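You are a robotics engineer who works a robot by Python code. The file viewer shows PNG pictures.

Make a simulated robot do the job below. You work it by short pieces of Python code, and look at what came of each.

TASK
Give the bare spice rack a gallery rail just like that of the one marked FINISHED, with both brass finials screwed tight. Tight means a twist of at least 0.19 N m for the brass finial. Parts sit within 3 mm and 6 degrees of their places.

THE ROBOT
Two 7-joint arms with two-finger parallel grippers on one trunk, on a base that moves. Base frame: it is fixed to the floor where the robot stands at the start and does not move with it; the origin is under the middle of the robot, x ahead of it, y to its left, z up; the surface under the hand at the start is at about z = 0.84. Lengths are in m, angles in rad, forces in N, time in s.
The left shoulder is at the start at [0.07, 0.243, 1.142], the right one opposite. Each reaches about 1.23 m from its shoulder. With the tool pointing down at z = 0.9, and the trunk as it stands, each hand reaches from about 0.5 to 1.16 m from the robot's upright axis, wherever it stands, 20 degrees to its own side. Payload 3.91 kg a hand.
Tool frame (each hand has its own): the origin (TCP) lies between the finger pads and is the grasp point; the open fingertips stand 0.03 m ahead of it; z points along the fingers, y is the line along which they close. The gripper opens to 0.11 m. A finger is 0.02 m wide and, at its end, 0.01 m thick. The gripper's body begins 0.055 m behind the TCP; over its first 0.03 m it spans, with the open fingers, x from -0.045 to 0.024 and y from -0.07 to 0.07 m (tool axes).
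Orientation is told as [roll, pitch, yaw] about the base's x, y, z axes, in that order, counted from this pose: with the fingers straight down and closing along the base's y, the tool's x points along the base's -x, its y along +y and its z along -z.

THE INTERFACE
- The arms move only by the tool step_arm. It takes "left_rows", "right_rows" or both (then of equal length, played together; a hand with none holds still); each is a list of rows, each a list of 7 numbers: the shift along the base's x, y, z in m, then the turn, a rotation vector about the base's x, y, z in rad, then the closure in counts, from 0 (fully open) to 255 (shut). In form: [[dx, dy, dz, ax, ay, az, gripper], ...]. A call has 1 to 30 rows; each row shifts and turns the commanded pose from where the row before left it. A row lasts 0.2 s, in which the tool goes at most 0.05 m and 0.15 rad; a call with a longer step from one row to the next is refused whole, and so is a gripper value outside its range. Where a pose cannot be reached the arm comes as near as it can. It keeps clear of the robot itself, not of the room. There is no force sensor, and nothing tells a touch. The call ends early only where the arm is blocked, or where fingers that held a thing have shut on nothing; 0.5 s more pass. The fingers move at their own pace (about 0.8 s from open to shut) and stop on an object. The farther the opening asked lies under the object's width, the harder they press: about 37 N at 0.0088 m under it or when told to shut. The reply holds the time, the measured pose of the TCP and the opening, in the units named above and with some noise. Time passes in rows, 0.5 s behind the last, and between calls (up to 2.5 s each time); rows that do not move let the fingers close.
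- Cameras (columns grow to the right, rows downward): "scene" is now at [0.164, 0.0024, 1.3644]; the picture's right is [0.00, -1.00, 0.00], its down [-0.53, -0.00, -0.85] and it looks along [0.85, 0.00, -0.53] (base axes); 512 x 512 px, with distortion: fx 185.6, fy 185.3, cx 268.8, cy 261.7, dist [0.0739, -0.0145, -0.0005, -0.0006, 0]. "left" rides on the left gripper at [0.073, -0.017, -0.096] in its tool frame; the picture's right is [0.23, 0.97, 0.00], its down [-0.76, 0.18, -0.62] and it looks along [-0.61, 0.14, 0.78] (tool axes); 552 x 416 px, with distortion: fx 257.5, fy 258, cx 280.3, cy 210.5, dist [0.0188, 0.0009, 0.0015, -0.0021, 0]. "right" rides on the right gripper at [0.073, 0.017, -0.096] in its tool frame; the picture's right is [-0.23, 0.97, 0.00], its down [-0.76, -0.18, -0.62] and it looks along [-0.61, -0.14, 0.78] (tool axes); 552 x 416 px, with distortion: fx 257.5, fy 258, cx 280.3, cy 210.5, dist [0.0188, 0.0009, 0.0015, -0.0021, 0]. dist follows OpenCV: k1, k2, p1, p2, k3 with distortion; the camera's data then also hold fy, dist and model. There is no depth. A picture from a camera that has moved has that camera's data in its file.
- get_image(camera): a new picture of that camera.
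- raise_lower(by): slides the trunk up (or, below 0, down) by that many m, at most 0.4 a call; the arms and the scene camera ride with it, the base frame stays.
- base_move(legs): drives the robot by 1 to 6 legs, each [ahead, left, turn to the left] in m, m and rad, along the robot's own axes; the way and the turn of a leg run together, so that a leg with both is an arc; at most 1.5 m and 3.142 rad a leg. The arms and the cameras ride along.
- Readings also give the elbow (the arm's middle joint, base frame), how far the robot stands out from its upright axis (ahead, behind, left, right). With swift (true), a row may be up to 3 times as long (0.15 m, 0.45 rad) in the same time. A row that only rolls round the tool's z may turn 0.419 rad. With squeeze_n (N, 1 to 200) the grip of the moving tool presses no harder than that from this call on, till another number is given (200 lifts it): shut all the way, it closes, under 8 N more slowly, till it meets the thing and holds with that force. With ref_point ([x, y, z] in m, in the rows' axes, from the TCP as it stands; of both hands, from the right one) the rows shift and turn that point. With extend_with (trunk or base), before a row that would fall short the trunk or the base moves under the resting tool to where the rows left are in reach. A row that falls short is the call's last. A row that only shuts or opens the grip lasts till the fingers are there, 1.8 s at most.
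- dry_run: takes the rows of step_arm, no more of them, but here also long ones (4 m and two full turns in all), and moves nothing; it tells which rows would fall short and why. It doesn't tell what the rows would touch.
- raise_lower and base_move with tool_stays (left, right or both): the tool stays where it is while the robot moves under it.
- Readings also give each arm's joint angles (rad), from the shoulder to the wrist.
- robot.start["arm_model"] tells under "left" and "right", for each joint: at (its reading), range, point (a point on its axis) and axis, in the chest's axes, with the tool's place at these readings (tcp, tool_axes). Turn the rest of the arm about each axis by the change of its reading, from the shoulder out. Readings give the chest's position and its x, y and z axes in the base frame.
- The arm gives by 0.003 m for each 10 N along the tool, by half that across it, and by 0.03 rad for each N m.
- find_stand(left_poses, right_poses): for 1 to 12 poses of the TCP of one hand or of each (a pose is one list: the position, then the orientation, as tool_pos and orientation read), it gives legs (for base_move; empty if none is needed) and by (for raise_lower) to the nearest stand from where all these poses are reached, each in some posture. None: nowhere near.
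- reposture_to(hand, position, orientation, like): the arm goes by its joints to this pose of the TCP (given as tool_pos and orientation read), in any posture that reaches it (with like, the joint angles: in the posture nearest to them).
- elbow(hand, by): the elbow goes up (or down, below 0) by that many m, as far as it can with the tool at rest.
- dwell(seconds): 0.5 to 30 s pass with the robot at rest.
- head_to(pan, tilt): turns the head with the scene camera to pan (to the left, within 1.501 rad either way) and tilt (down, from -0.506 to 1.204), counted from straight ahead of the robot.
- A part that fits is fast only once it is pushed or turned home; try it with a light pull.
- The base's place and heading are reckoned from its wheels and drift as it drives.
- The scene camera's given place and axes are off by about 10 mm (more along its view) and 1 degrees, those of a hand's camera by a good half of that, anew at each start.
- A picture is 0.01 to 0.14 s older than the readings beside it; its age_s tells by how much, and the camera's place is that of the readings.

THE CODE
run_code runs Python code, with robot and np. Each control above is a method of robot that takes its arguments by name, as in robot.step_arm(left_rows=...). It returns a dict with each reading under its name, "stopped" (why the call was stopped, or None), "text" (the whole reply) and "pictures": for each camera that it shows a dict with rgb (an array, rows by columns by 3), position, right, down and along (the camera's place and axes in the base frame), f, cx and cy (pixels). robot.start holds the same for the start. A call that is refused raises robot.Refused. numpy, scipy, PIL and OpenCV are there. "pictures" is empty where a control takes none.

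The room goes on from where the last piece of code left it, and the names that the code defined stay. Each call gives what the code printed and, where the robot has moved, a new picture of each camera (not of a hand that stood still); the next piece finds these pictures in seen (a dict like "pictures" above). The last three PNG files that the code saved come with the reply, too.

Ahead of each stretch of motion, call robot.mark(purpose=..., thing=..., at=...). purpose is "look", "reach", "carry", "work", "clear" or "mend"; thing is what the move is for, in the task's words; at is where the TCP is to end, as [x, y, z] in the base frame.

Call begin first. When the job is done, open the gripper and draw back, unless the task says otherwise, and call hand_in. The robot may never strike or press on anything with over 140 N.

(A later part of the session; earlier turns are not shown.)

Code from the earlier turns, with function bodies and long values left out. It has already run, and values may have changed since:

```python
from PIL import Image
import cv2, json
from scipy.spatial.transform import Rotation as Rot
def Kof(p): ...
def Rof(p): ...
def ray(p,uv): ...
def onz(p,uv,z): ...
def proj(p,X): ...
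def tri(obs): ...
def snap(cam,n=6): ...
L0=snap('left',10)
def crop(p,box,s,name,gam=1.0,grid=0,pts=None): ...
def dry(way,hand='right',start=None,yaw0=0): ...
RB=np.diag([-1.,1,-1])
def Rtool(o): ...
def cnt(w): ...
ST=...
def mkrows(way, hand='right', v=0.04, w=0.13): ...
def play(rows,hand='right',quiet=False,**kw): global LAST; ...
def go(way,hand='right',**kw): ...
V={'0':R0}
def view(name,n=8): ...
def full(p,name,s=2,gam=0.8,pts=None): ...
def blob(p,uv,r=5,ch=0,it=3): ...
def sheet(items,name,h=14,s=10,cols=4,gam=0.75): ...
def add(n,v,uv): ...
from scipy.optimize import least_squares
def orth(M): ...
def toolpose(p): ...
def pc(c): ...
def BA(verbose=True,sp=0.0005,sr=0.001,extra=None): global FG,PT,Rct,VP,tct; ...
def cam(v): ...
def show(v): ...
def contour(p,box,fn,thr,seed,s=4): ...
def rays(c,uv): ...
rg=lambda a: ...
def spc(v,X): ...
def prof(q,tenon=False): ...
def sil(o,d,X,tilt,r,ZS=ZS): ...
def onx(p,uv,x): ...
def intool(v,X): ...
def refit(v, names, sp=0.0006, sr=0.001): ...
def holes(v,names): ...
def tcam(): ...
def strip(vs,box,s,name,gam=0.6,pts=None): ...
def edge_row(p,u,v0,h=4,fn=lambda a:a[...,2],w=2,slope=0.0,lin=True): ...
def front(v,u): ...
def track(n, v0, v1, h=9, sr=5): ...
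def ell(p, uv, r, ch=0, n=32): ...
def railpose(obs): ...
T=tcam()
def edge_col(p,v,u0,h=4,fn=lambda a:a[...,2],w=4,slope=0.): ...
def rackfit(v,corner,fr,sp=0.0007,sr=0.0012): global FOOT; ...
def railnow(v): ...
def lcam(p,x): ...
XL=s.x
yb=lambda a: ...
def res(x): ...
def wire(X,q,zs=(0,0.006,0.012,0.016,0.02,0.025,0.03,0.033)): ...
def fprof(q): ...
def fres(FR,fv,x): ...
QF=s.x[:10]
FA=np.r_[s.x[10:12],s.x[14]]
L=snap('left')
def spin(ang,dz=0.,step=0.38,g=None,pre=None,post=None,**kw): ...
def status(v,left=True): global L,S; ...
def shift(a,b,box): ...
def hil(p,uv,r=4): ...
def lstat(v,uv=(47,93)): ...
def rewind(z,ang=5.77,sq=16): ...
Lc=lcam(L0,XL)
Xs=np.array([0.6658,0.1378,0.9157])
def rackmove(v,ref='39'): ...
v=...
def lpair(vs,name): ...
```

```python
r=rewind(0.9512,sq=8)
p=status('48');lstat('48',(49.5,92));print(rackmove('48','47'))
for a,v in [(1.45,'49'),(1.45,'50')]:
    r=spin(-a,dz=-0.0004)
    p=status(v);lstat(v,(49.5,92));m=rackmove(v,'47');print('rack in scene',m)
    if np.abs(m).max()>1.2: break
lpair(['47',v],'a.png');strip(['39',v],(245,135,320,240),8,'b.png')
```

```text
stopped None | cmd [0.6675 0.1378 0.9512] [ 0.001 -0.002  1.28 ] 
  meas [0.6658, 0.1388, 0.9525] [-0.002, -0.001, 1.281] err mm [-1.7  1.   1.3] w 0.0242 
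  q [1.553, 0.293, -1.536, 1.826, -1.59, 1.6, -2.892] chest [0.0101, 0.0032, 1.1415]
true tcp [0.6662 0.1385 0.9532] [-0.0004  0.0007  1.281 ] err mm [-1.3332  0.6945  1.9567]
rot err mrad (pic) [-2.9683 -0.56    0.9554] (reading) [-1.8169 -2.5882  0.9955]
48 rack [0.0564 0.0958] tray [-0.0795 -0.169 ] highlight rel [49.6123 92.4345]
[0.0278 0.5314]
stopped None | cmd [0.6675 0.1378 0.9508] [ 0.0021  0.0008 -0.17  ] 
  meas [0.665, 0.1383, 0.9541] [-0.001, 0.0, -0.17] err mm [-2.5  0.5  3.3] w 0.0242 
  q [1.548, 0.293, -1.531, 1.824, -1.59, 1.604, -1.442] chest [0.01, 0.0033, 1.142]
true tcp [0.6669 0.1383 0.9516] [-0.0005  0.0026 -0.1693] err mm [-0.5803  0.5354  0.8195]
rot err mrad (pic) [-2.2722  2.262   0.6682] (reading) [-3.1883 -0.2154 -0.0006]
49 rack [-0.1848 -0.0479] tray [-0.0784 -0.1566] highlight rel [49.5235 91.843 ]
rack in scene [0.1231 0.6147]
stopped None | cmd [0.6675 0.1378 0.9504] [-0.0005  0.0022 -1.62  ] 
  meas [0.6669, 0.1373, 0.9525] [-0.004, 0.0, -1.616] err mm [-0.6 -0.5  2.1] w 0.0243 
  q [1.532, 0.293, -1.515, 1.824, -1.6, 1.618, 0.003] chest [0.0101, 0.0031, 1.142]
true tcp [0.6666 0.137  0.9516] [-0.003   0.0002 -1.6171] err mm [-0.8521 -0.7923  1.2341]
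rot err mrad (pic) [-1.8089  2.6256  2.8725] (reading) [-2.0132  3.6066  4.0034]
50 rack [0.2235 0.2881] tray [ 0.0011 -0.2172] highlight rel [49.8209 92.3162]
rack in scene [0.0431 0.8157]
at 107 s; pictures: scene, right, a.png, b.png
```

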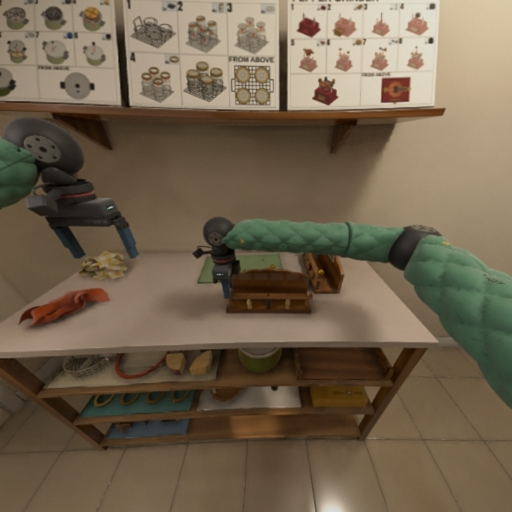

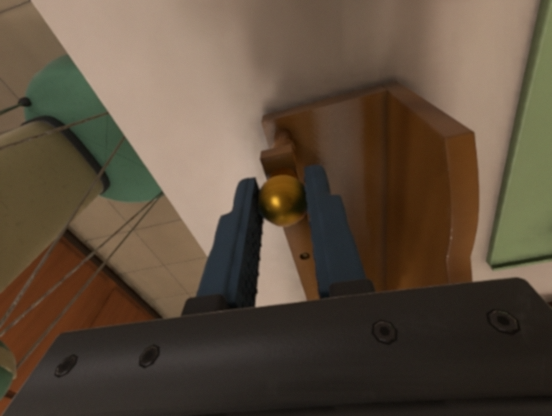

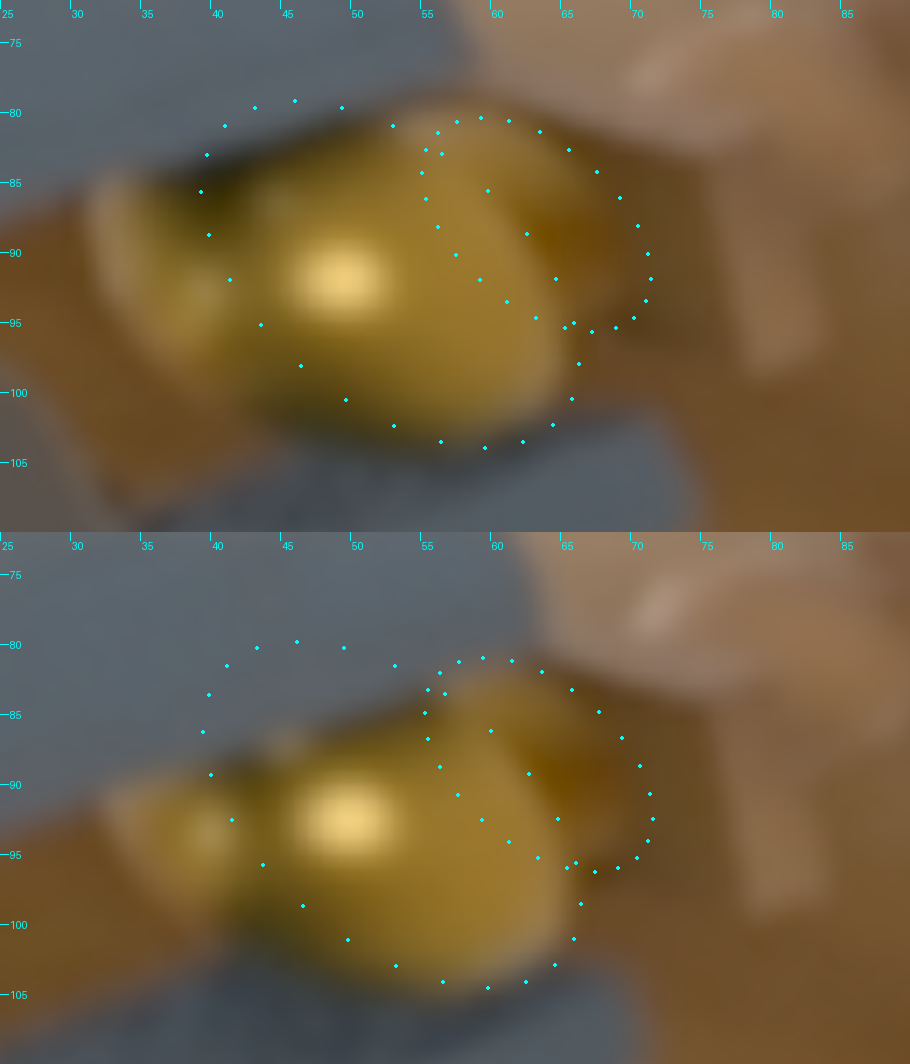

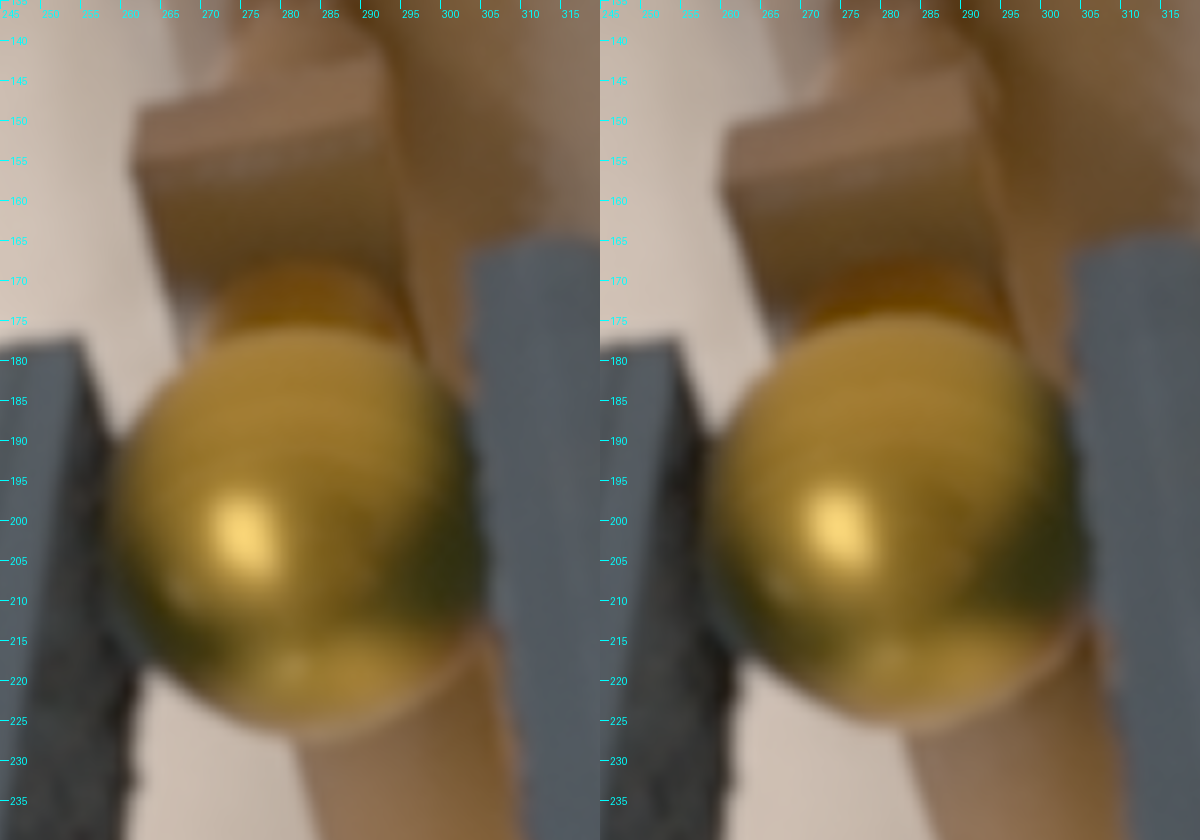

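```python
for a,v in [(0.947,'51'),(1.923,'52')]:
    r=spin(-a,dz=-0.0002*a)
    p=status(v);lstat(v,(50,92));m=rackmove(v,'47');print('rack in scene',m)
    if np.abs(m).max()>1.2: break
if v=='52':
    print(shift(V['47'],V[v],(170,135,215,175)),shift(V['47'],V[v],(120,195,165,230)),shift(V['47'],V[v],(45,220,90,260)),shift(V['47'],V[v],(268,215,298,235)))
lpair(['47',v],'a.png');strip(['46','51'],(245,135,320,240),8,'b.png')
```

```text
stopped None | cmd [0.6675 0.1378 0.9502] [-0.0021  0.0009 -2.567 ] 
  meas [0.6653, 0.1381, 0.9525] [-0.004, -0.003, -2.565] err mm [-2.2     0.3     2.2894] w 0.0243 
  q [1.536, 0.293, -1.517, 1.824, -1.597, 1.616, 0.953] chest [0.0099, 0.0031, 1.1396]
true tcp [0.6648 0.1389 0.9514] [-0.0051 -0.0021 -2.5644] err mm [-2.7466  1.0987  1.2351]
rot err mrad (pic) [0.9278 4.2023 2.5526] (reading) [-0.4799  4.3072  1.9978]
51 rack [ 0.0621 -0.1478] tray [-0.1097 -0.1673] highlight rel [49.2618 88.7534]
rack in scene [-0.0317  0.8795]
stopped None | cmd [0.6675 0.1378 0.9498] [-0.0001 -0.0022  1.7932] 
  meas [0.6666, 0.139, 0.9505] [0.0, -0.001, 1.796] err mm [-0.9    1.2    0.674] w 0.0249 
  q [1.511, 0.291, -1.491, 1.824, -1.618, 1.642, 2.875] chest [0.0103, 0.0032, 1.1394]
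true tcp [0.6665 0.1377 0.9504] [ 0.0016 -0.0011  1.7958] err mm [-0.9869 -0.0557  0.5276]
rot err mrad (pic) [-1.4786  1.3867  2.5952] (reading) [-1.2271 -0.1658  2.8137]
52 rack [-0.4593  0.2348] tray [-0.0273 -0.2267] highlight rel [49.6228 92.1171]
rack in scene [0.0676 0.608 ]
[-2.7498 -3.3644] [-4.0401 -3.1224] [-2.3382  0.0728] [-0.6347 -0.6125]
at 109 s; pictures: scene, right, a.png, b.png
```

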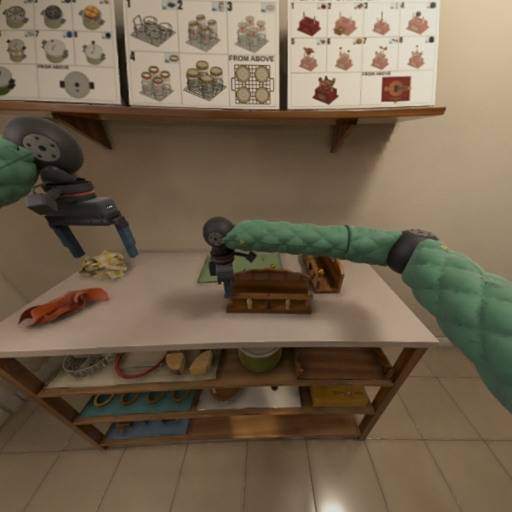

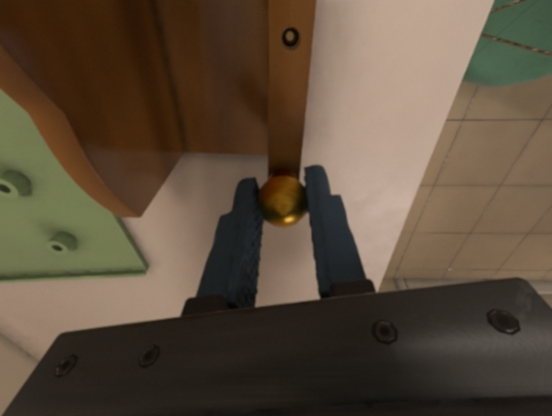

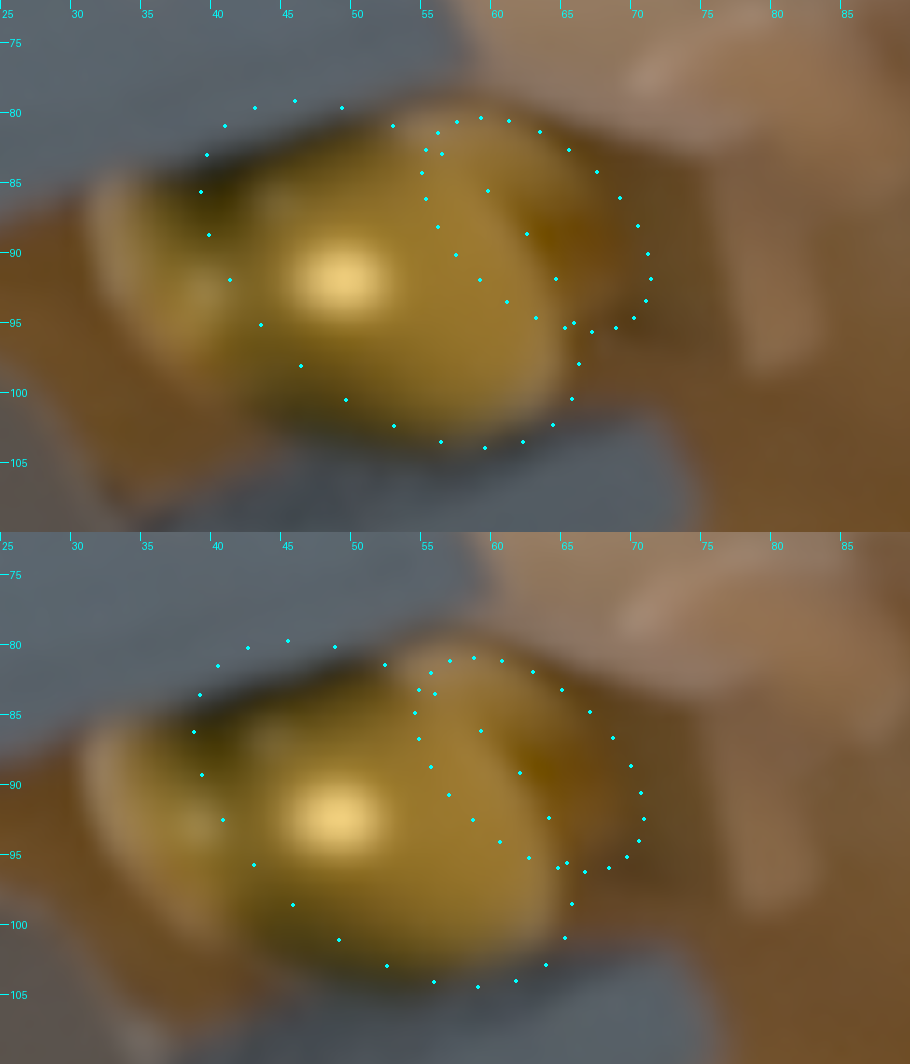

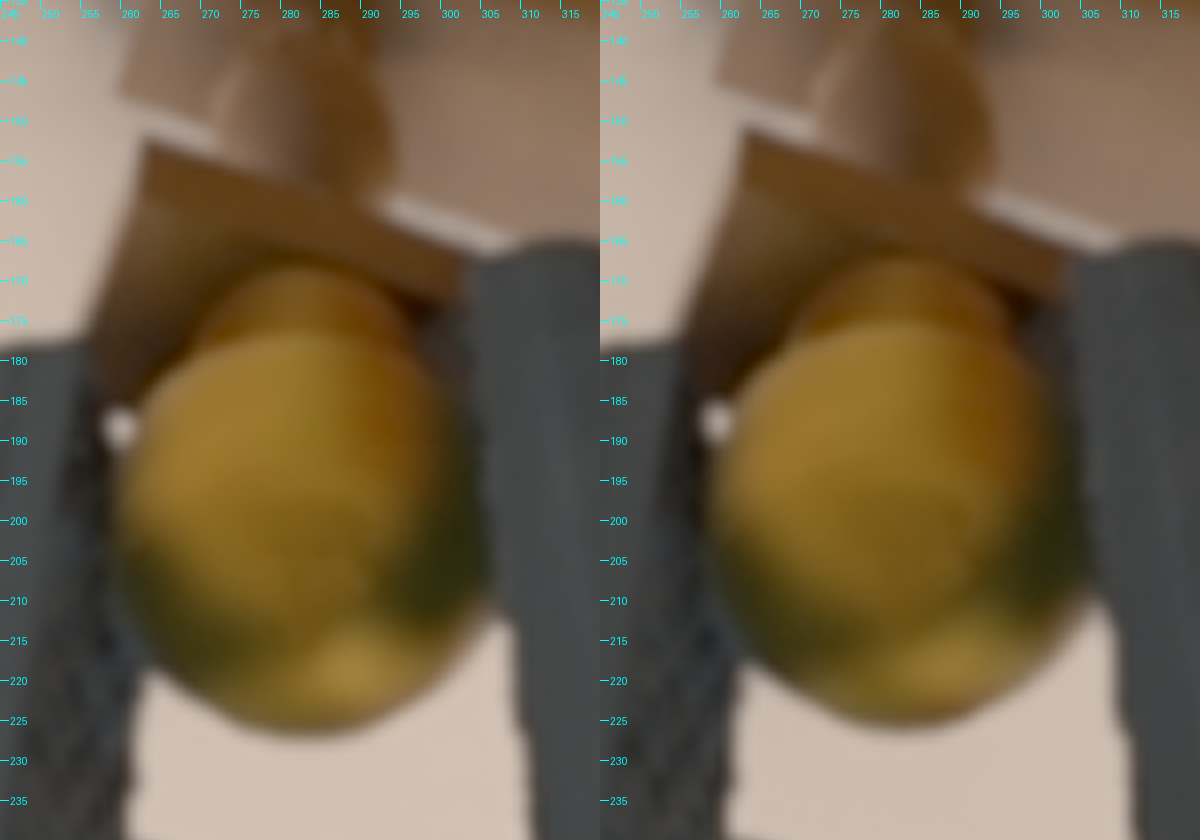

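```python
r=spin(3.4,step=0.41,pre=[dict(g=cnt(0.036),n=1)],post=[dict(g=255,n=1)],squeeze_n=24)
p=status('53');lstat('53',(50,92))
r=spin(-0.15,dz=-0.0005,step=0.075)
p=status('54');lstat('54',(50,92));print(rackmove('54','53'))
full(V['53'],'a.png');full(V['54'],'b.png')
```

```text
stopped None | cmd [0.6675 0.1378 0.9498] [ 0.0007  0.0021 -1.09  ] 
  meas [0.6666, 0.1386, 0.9502] [-0.003, 0.002, -1.085] err mm [-0.9    0.8    0.374] w 0.0239 
  q [1.548, 0.293, -1.529, 1.822, -1.588, 1.606, -0.529] chest [0.0103, 0.0039, 1.1388]
true tcp [0.666  0.1369 0.9504] [-0.0043  0.003  -1.0833] err mm [-1.5102 -0.9482  0.533 ]
rot err mrad (pic) [-1.5834  4.7786  6.7099] (reading) [-1.8249  3.1957  5.0059]
53 rack [-0.4951  0.3649] tray [-0.0705 -0.2151] highlight rel [49.5514 92.0144]
stopped None | cmd [0.6675 0.1378 0.9493] [ 0.0004  0.0022 -1.24  ] 
  meas [0.6666, 0.1386, 0.9501] [0.002, 0.002, -1.234] err mm [-0.9    0.8    0.774] w 0.0241 
  q [1.546, 0.295, -1.527, 1.826, -1.595, 1.606, -0.377] chest [0.0102, 0.0038, 1.1389]
true tcp [0.6663 0.1377 0.9504] [ 0.0021  0.0007 -1.2338] err mm [-1.2358 -0.1203  1.0887]
rot err mrad (pic) [-0.8754 -2.1177  6.1864] (reading) [ 0.3433 -1.6255  5.9951]
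54 rack [-0.3357  0.4912] tray [-0.0543 -0.1666] highlight rel [49.5993 92.0606]
[-0.1553 -0.165 ]
at 114 s; pictures: scene, right, a.png, b.png
```

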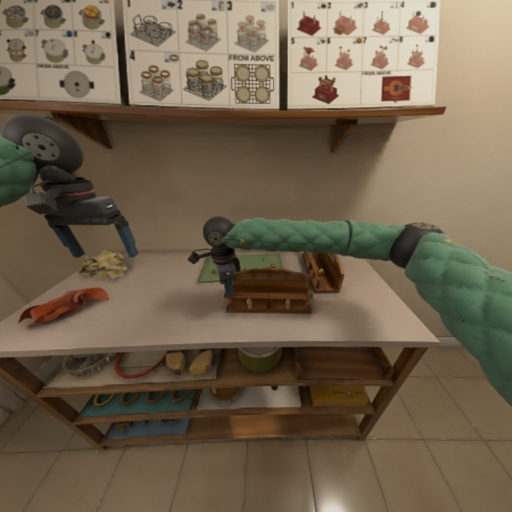

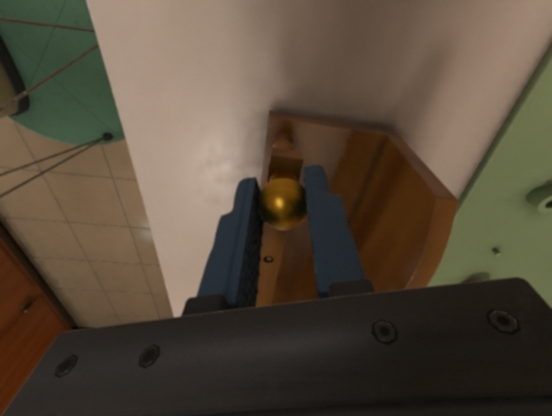

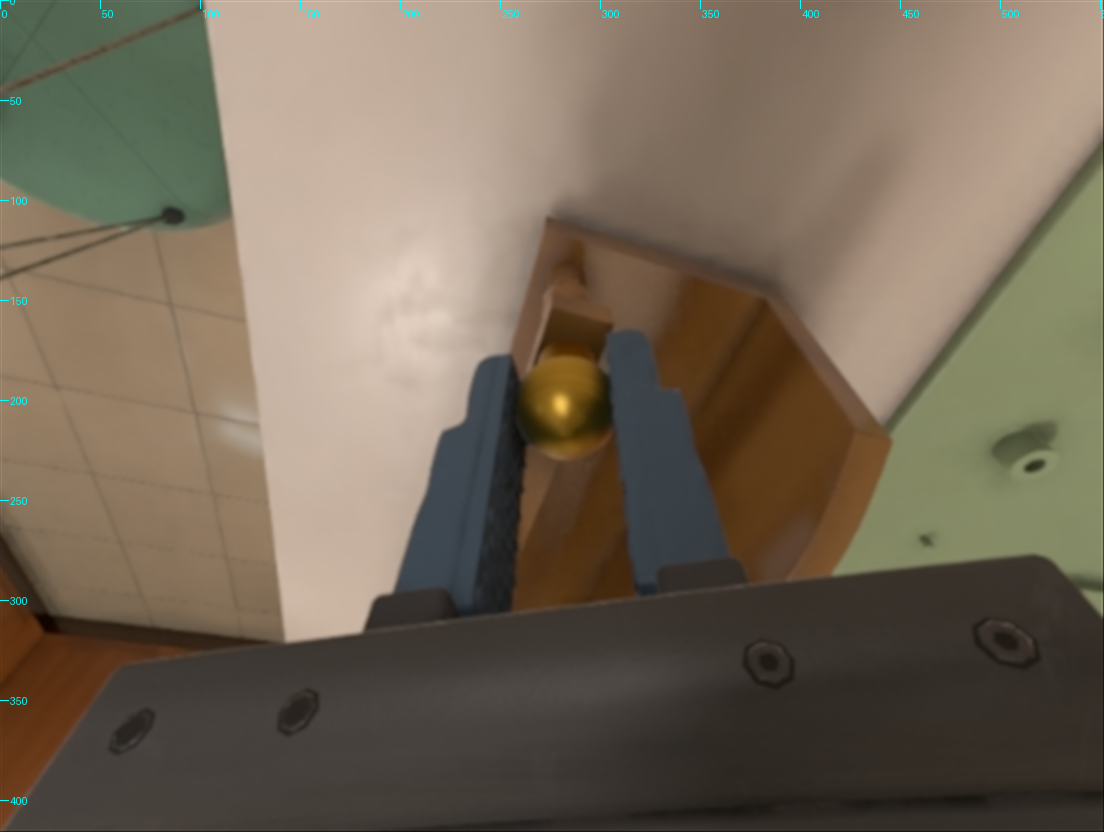

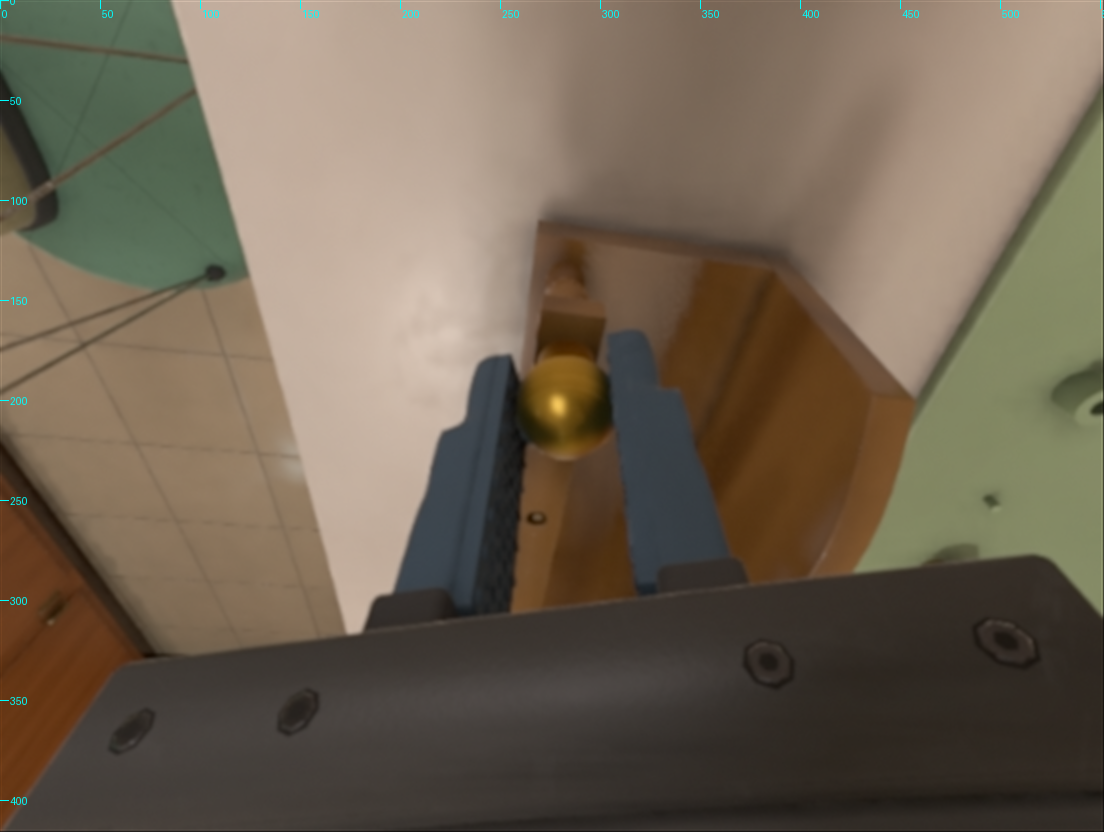

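```python
def rackyaw(v):
    # heading of the rack from its front edge in the left camera
    c=lcam(V[v]['L'],XL);P=[]
    for u in (5,15,25,35,45,55,65,75,85):
        r0=38.3+u*0.268
        for i in range(3): r0=edge_row(V[v]['L'],u,r0,4,lambda a:a[...,2]/(a.sum(-1)+1e-3),w=4,slope=0.268)
        P.append(onz(c,(u,r0),0.845))
    P=np.array(P);k=np.polyfit(P[:,1],P[:,0],1);return -k[0]
print({v:round(rackyaw(v),4) for v in ['39','43','47','50','51','52','53','54']})
for v in ['55','56']:
    r=spin(-0.2,dz=-0.0002,step=0.07)
    p=status(v);lstat(v,(50,92));m=rackmove(v,'53');print('rack',m,rackyaw(v))
    if np.abs(m).max()>1.2: break
```

```text
{'39': np.float64(-0.0062), '43': np.float64(-0.0097), '47': np.float64(-0.0071), '50': np.float64(-0.0169), '51': np.float64(-0.0155), '52': np.float64(-0.0287), '53': np.float64(-0.0289), '54': np.float64(-0.0313)}
stopped None | cmd [0.6675 0.1378 0.9491] [-0.0001  0.0022 -1.44  ] 
  meas [0.6667, 0.1386, 0.95] [-0.001, -0.001, -1.429] err mm [-0.8    0.8    0.874] w 0.0239 
  q [1.545, 0.293, -1.525, 1.824, -1.593, 1.609, -0.183] chest [0.0101, 0.0037, 1.1389]
true tcp [0.6652 0.1368 0.9503] [-0.0014 -0.0009 -1.428 ] err mm [-2.2566 -0.9953  1.1638]
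rot err mrad (pic) [-3.2848  0.8476 11.9943] (reading) [-3.3272  0.4582 10.9997]
55 rack [-0.2066  0.3974] tray [-0.0185 -0.1801] highlight rel [49.5159 92.1287]
rack [-0.1031 -0.1741] -0.03004501083981545
stopped None | cmd [0.6675 0.1378 0.9489] [-0.0005  0.0022 -1.64  ] 
  meas [0.6654, 0.1374, 0.95] [0.001, 0.004, -1.631] err mm [-2.1   -0.4    1.074] w 0.0242 
  q [1.541, 0.295, -1.522, 1.827, -1.599, 1.607, 0.023] chest [0.0105, 0.0039, 1.1388]
true tcp [0.6656 0.1383 0.95  ] [ 0.0026  0.0059 -1.6335] err mm [-1.8577  0.4631  1.1034]
rot err mrad (pic) [ 3.4772 -3.3765  6.461 ] (reading) [ 1.726  -1.651   8.9948]
56 rack [-0.5311 -0.0332] tray [-0.0763 -0.2524] highlight rel [49.5563 92.1551]
rack [-0.1118 -0.2635] -0.02817490987058378
at 115 s; pictures: scene, right
```

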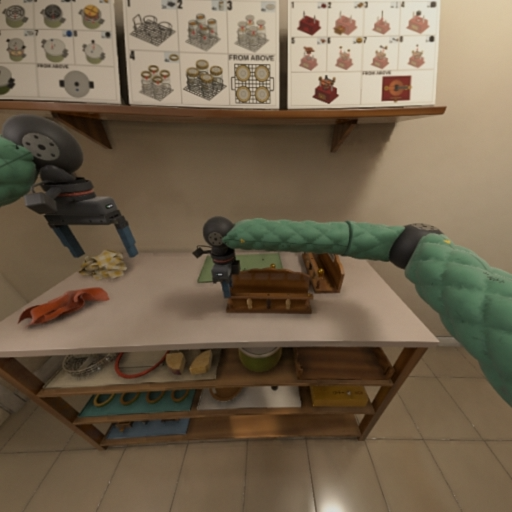

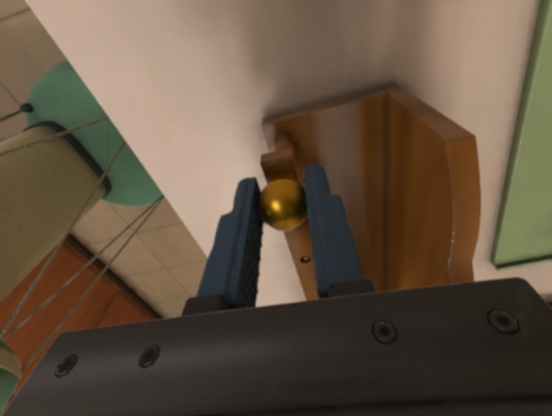

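```python
r=spin(-0.15,dz=0,step=0.05,pre=[dict(g=255,n=3)],squeeze_n=200)
p=status('57');lstat('57',(50,92));m=rackmove('57','53');print('rack',m,rackyaw('57'))
def relrot(v0,v1):
    # turn of the hand from v0 to v1, by the far floor and cupboard
    c0,c1=cam(v0),cam(v1);g=lambda v:cv2.GaussianBlur(np.log(V[v]['rgb']+10).astype(np.float32),(0,0),1.0)
    hp=lambda a:a-cv2.GaussianBlur(a,(0,0),3)
    A,B=hp(g(v0)),hp(g(v1))
    U,W=np.meshgrid(np.arange(6,546,2),np.arange(6,300,2));uv=np.c_[U.ravel(),W.ravel()]
    o,d=rays(c0,uv);tt=o+d*((0.84-o[2])/d[:,2])[:,None];X=o+d*np.clip(-o[2]/d[:,2],0,2.0)[:,None]
    u1=proj(c1,X);fing=lambda u:(u[:,1]>155)&(np.abs(u[:,0]-283)<55+(u[:,1]-155)*0.4)
    ok=(d[:,2]<0)&(tt[:,0]<0.50)&(u1[:,0]>8)&(u1[:,0]<544)&(u1[:,1]>8)&(u1[:,1]<300)&~fing(uv)&~fing(u1)
    X=X[ok];a=A[uv[ok,1],uv[ok,0]];R1=Rof(c1)
    from scipy.ndimage import map_coordinates
    def res(x):
        q=pc((X-c1['position'])@(Rot.from_rotvec(x).as_matrix()@R1))
        return (np.stack([map_coordinates(B[...,k],[q[:,1],q[:,0]],order=1) for k in range(3)],1)-a).ravel()
    s=least_squares(res,np.zeros(3),loss='soft_l1',f_scale=0.02,x_scale=0.001)
    return s.x
def lag(v,ref='56'):
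    b=toolpose(V[v])[1];x=relrot(ref,v) if v!=ref else np.zeros(3)
    return (Rot.from_rotvec(x)*Rot.from_matrix(b@RB)*V[v]['cmd'][1].inv()).as_rotvec()*1000
for v in ['39','50','53','54','55','56','57']: print(v,V[v]['cmd'][1].as_euler('xyz')[2].round(2),lag(v))
```

```text
stopped None | cmd [0.6675 0.1378 0.9489] [-0.0009  0.0021 -1.79  ] 
  meas [0.6654, 0.1373, 0.9499] [-0.001, 0.001, -1.776] err mm [-2.1   -0.5    0.974] w 0.0236 
  q [1.539, 0.293, -1.522, 1.826, -1.597, 1.611, 0.164] chest [0.0101, 0.0037, 1.1389]
true tcp [0.6666 0.1384 0.95  ] [-0.0002  0.0025 -1.7752] err mm [-0.9312  0.6308  1.0943]
rot err mrad (pic) [ 0.2957 -0.7398 14.7954] (reading) [-1.0118  0.367  14.0001]
57 rack [-0.4658 -0.112 ] tray [-0.0484 -0.2021] highlight rel [49.5278 92.1328]
rack [-0.1864 -0.2973] -0.027661769089995458
39 -1.57 [-3.0335 -2.0133  1.9975]
50 -1.62 [0.2506 2.3108 0.6564]
53 -1.09 [-8.6757 -7.0961 -9.4908]
54 -1.24 [11.9982  2.9897  5.5041]
55 -1.44 [ 1.8563 -0.9258  6.2138]
56 -1.64 [ 3.4772 -3.3765  6.461 ]
57 -1.79 [ 1.9603 -0.9159 18.3427]
at 117 s; pictures: scene, right
```

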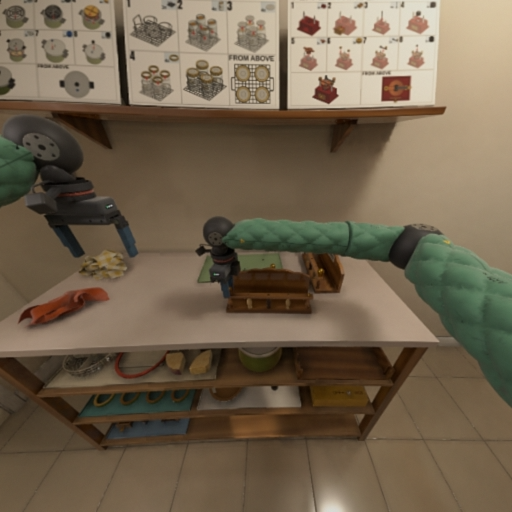

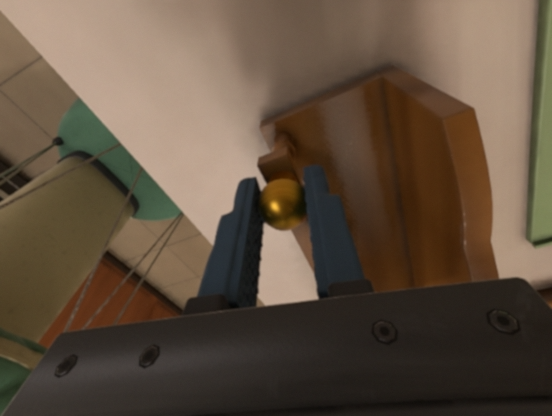

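```python
robot.mark(purpose='clear',thing='brass finial',at=[0.68,0.13,1.0])
r=go([dict(g=cnt(0.038),n=1)])
p=status('58');print('spring',lag('58','57')-lag('57','57'))
r=go([dict(p=(0.6675,0.1378,0.98),o=(0.001,0,-1.66),n=1),dict(p=(0.68,0.13,1.012),o=(0.002,0,-1.52),n=1)])
p=status('59');full(p,'a.png');crop(L,(0,40,130,170),7,'c.png',0.7,10)
robot.mark(purpose='reach',thing='brass finial',at=[0.9064,-0.0194,0.885])
r=go([dict(p=(0.72,0.104,1.03),o=(0.002,0,-1.26),n=2),dict(p=(0.80,0.052,1.03),o=(0.002,0,-0.85),n=3),dict(p=(0.877,0.001,0.995),o=(0.003,0,-0.43),n=3),dict(p=(0.907,-0.0187,0.935),o=(0.004,0,-0.03),n=3),dict(p=(0.9084,-0.0191,0.8856),o=(0.004,0,0),n=3)])
p=view('60');show('60');print(intool('60',FA)*1000)
strip(['35','60'],(245,135,320,240),8,'b.png')
```

```text
stopped None | cmd [0.6675 0.1378 0.9489] [-0.0009  0.0021 -1.79  ] 
  meas [0.6662, 0.138, 0.95] [-0.003, 0.001, -1.786] err mm [-1.3    0.2    1.074] w 0.0375 
  q [1.539, 0.293, -1.522, 1.824, -1.597, 1.611, 0.173] chest [0.0102, 0.0037, 1.1388]
true tcp [0.6653 0.137  0.9507] [-0.0023  0.0007 -1.7822] err mm [-2.2445 -0.7777  1.7665]
rot err mrad (pic) [-1.0657  1.7453  7.7756] (reading) [-0.579   2.325   4.0032]
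spring [-0.6793 -0.0399 -9.6093]
stopped None | cmd [0.68  0.13  1.012] [ 0.002  0.    -1.52 ] 
  meas [0.6777, 0.1298, 1.0129] [-0.005, -0.002, -1.52] err mm [-2.3 -0.2  0.9] w 0.0375 
  q [1.599, 0.3, -1.468, 1.799, -1.524, 1.67, -0.119] chest [0.0101, 0.0035, 1.1388]
true tcp [0.678  0.1293 1.0127] [-0.0044 -0.0015 -1.5186] err mm [-1.9775 -0.6632  0.6889]
rot err mrad (pic) [-1.8719  6.2996  1.4406] (reading) [-2.3528  6.8894 -0.007 ]
stopped None | cmd [ 0.9084 -0.0191  0.8856] [ 0.004  0.    -0.   ] 
  meas [0.9064, -0.0192, 0.885] [-0.002, 0.003, 0.0] err mm [-2.  -0.1 -0.6] w 0.0375 
  q [1.478, 0.386, -1.525, 1.354, -1.662, 1.557, -2.175] chest [0.0119, 0.0034, 1.1391]
true tcp [ 0.9075 -0.0193  0.8851] [-0.0015  0.0035 -0.0008] err mm [-0.853  -0.2011 -0.5314]
[ 1.0558 -0.0276 36.1182]
at 122 s; pictures: scene, right, a.png, c.png, b.png
```

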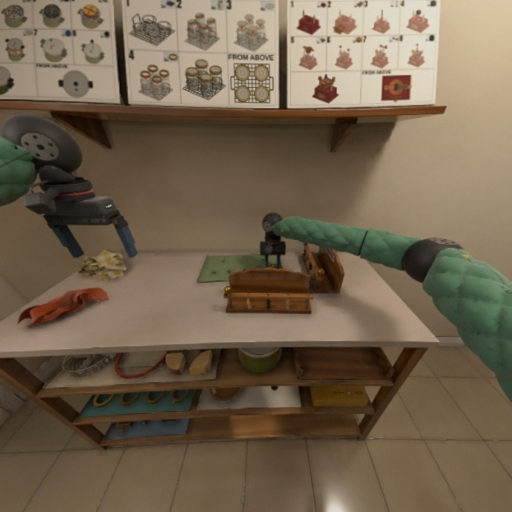

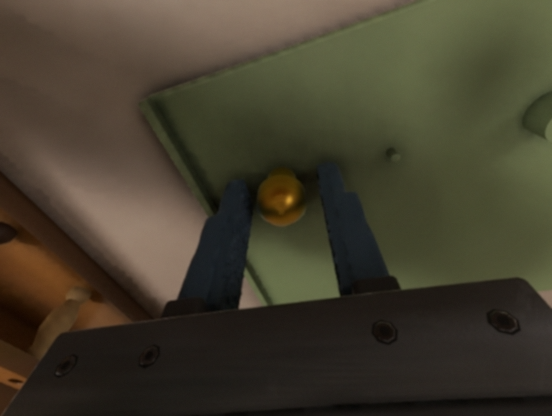

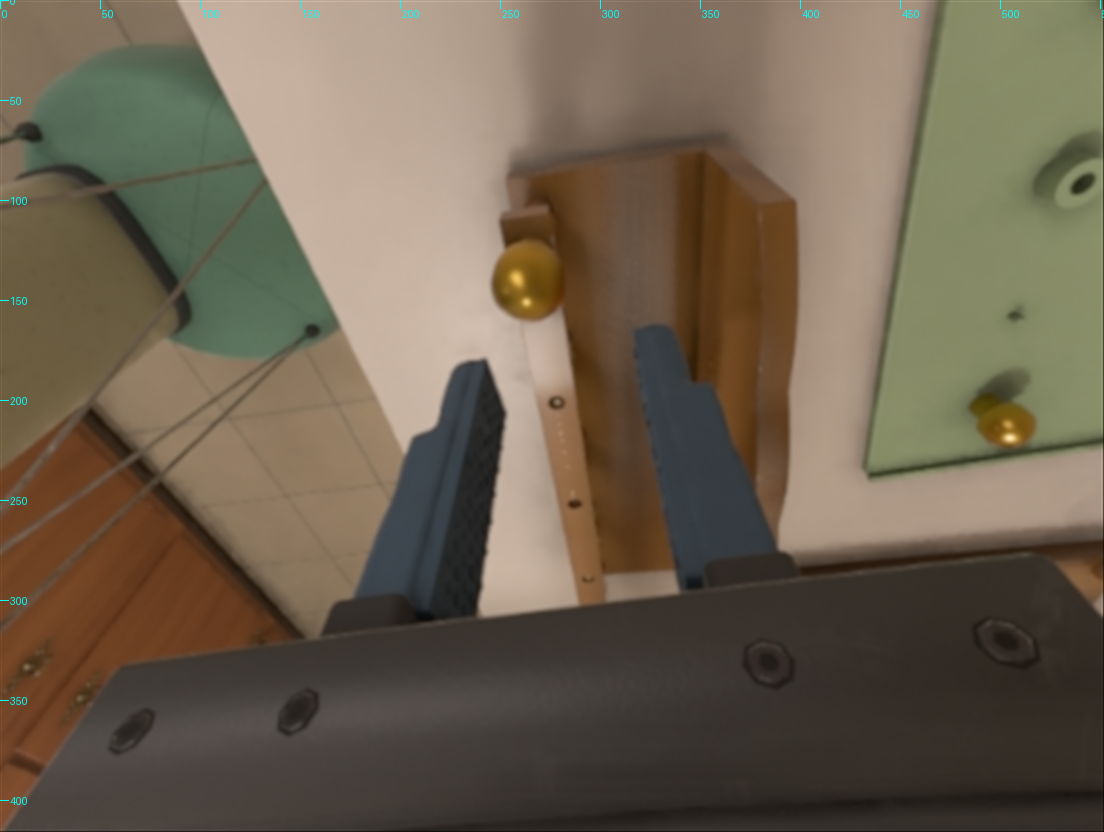

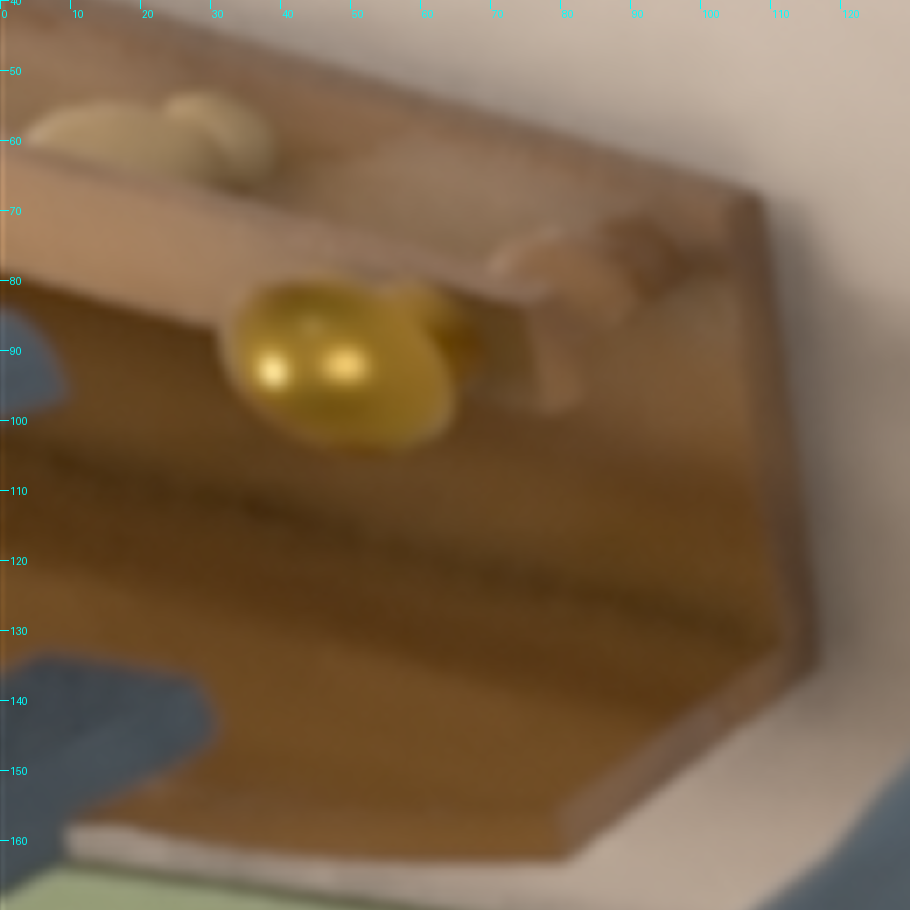

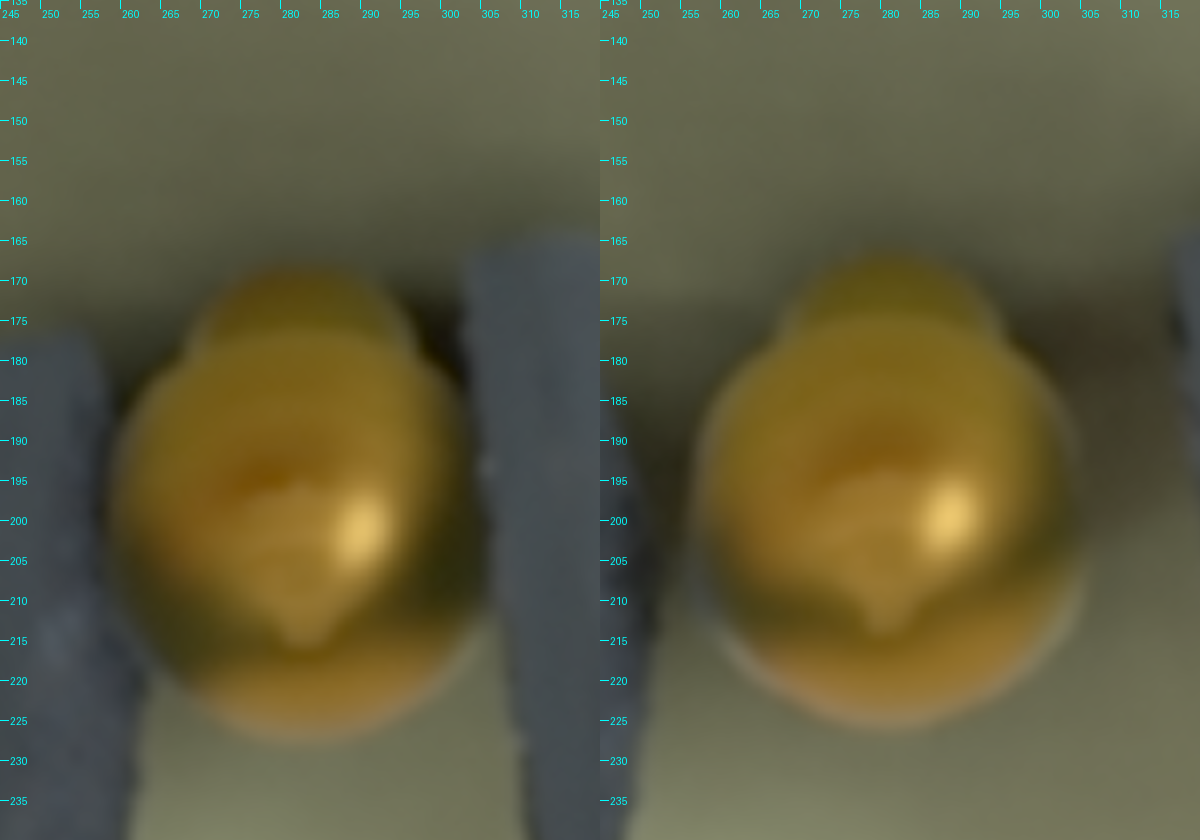

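```python
Q=[onz(cam('59'),uv,0.9157) for uv in [(278.3,201.2),(287.4,251.8),(293.8,289.8)]];print(np.array(Q))
sRn=Q[2]+(Q[2]-Q[0])/2;print('stud R about',sRn)
sRn=np.array([np.clip(sRn[0],0.656,0.661),-0.1322,0.9245])
r=go([dict(p=(0.9072,-0.0197,0.8856),g=cnt(0.032),n=1),dict(g=255,n=1)],squeeze_n=16)
p=view('61');show('61')
assert 0.02<r['right_width']<0.028
robot.mark(purpose='carry',thing='brass finial',at=[float(sRn[0]),float(sRn[1]),0.956])
r=go([dict(p=(0.9072,-0.0197,0.90),n=2),dict(p=(0.895,-0.025,0.942),o=(0.004,0,0.1),n=1),dict(p=(0.842,-0.049,1.015),o=(0.003,0,0.33),n=2),dict(p=(0.78,-0.077,1.035),o=(0.002,-0.001,0.56),n=2),dict(p=(0.70,-0.113,1.025),o=(0.001,-0.002,0.79),n=2),dict(p=(sRn[0]+0.0015,sRn[1]+0.0003,0.988),o=(0.001,-0.001,1.03),n=3)])
p=view('62');show('62');print(intool('62',sRn)*1000)
full(p,'a.png');strip(['61','62'],(245,135,320,240),8,'b.png',pts=[None,proj(cam('62'),sRn)])
```

```text
[[ 0.664   0.0712  0.9157]
 [ 0.6619  0.0043  0.9157]
 [ 0.6593 -0.0636  0.9157]]
stud R about [ 0.657  -0.1311  0.9157]
stopped None | cmd [ 0.9072 -0.0197  0.8856] [ 0.004  0.    -0.   ] 
  meas [0.9076, -0.0198, 0.8866] [0.001, 0.002, -0.001] err mm [ 0.4 -0.1  1. ] w 0.0242 
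  q [1.477, 0.387, -1.524, 1.358, -1.662, 1.555, -2.175] chest [0.0116, 0.0034, 1.1391]
true tcp [ 0.9078 -0.0197  0.8871] [0.0006 0.0014 0.0002] err mm [ 0.5659 -0.0285  1.4855]
stopped None | cmd [ 0.6585 -0.1319  0.988 ] [ 0.001 -0.001  1.03 ] 
  meas [0.6581, -0.1295, 0.9891] [-0.002, 0.003, 1.027] err mm [-0.3942  2.4     1.1   ] w 0.0242 
  q [1.545, 0.789, -1.45, 2.086, -1.545, 1.667, -2.873] chest [0.0097, 0.0019, 1.1397]
true tcp [ 0.6584 -0.131   0.9892] [-0.0001  0.003   1.0288] err mm [-0.1253  0.8674  1.1865]
[ 1.5175  0.5847 64.6912]
at 126 s; pictures: scene, right, a.png, b.png
```

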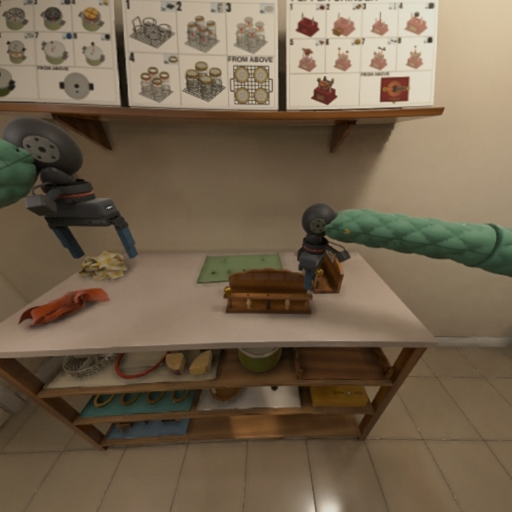

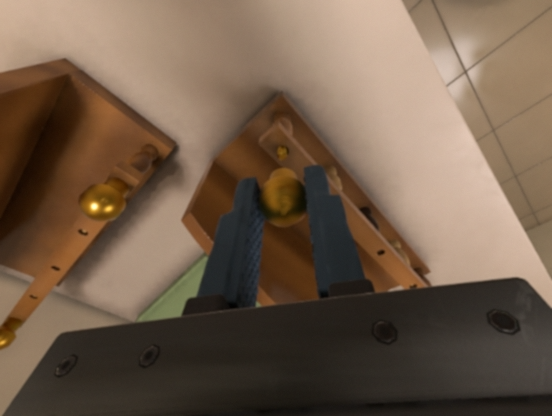

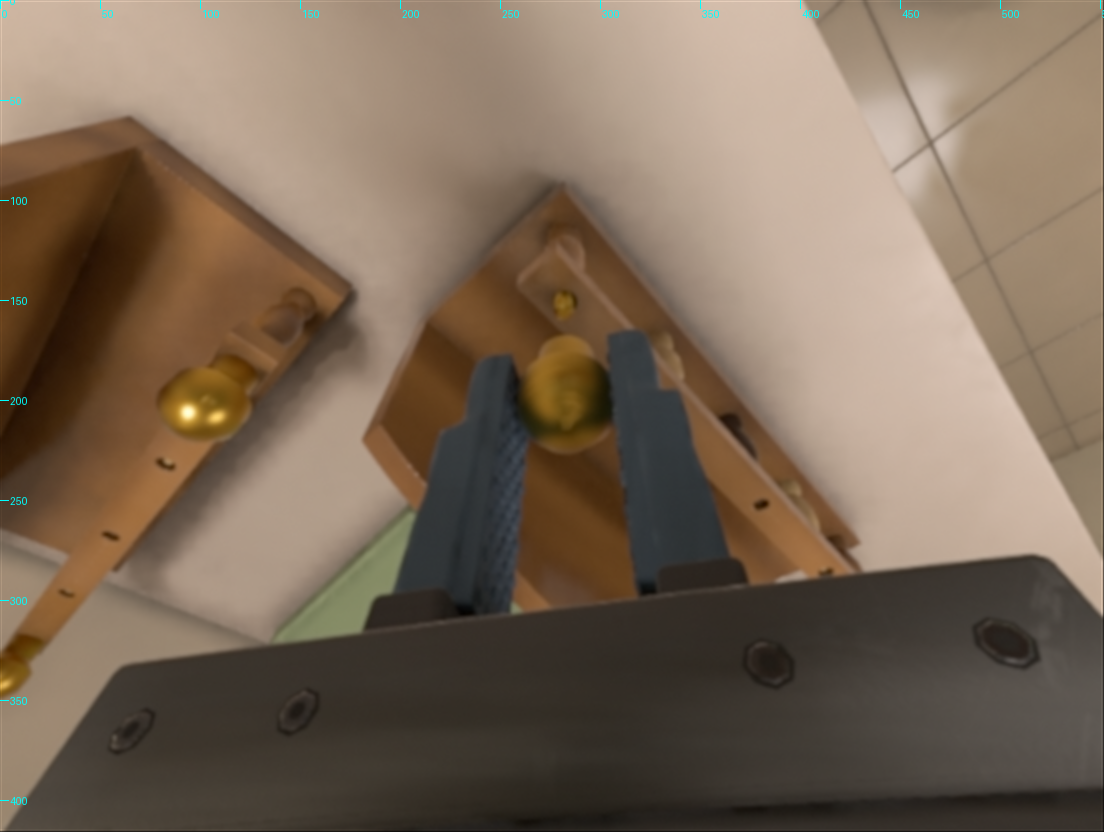

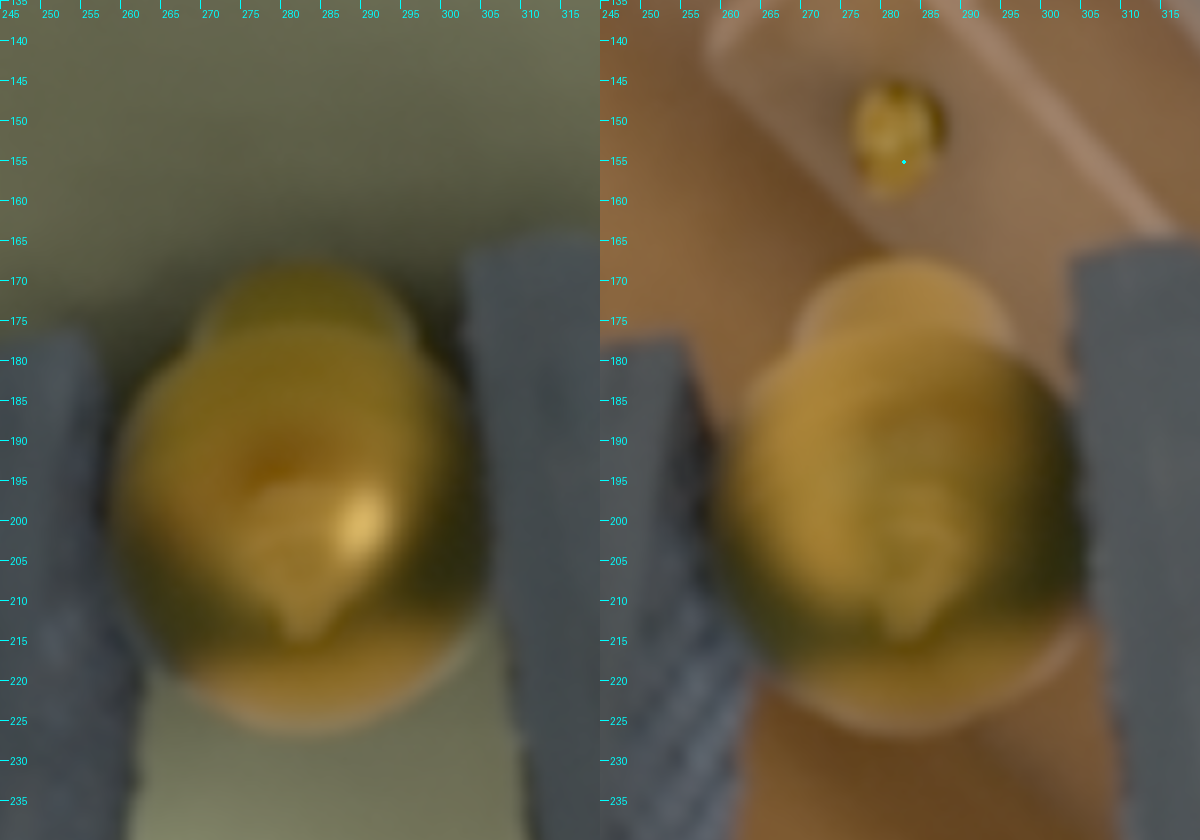

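```python
st=onz(T,(281.5,155.2),0.0647);co=onz(T,(282.7,167.3),0.0367)-0.0078*np.array([0.976,0.216,0])
a,b=toolpose(V['62']);d=b@(st-co);print(st*1000,co*1000,d*1000,'stud world',a+b@st)
XY=[float(v) for v in ST['right']['p'][:2]+d[:2]]
r=go([dict(p=XY+[0.968],n=2),dict(p=XY+[0.9585],n=3)])
p=status('63')
strip(['62','63'],(245,135,320,240),8,'b.png')
```

```text
[ 1.7257 -0.3839 64.7   ] [ 0.3421  0.0783 36.7   ] [ -0.3571  -1.4969 -27.9957] stud world [ 0.6577 -0.1329  0.9245]
stopped None | cmd [ 0.6581 -0.1334  0.9585] [ 0.001 -0.001  1.03 ] 
  meas [0.6571, -0.1333, 0.9587] [0.0, 0.003, 1.027] err mm [-1.0371  0.0969  0.2   ] w 0.0242 
  q [1.51, 0.798, -1.47, 2.091, -1.588, 1.641, -2.878] chest [0.0096, 0.0018, 1.1397]
true tcp [ 0.6573 -0.1325  0.9587] [0.0018 0.0021 1.0275] err mm [-0.8192  0.8665  0.2156]
rot err mrad (pic) [-2.2182  2.3223 -2.4626] (reading) [-3.9422  1.2079 -2.999 ]
at 128 s; pictures: scene, right, b.png
```

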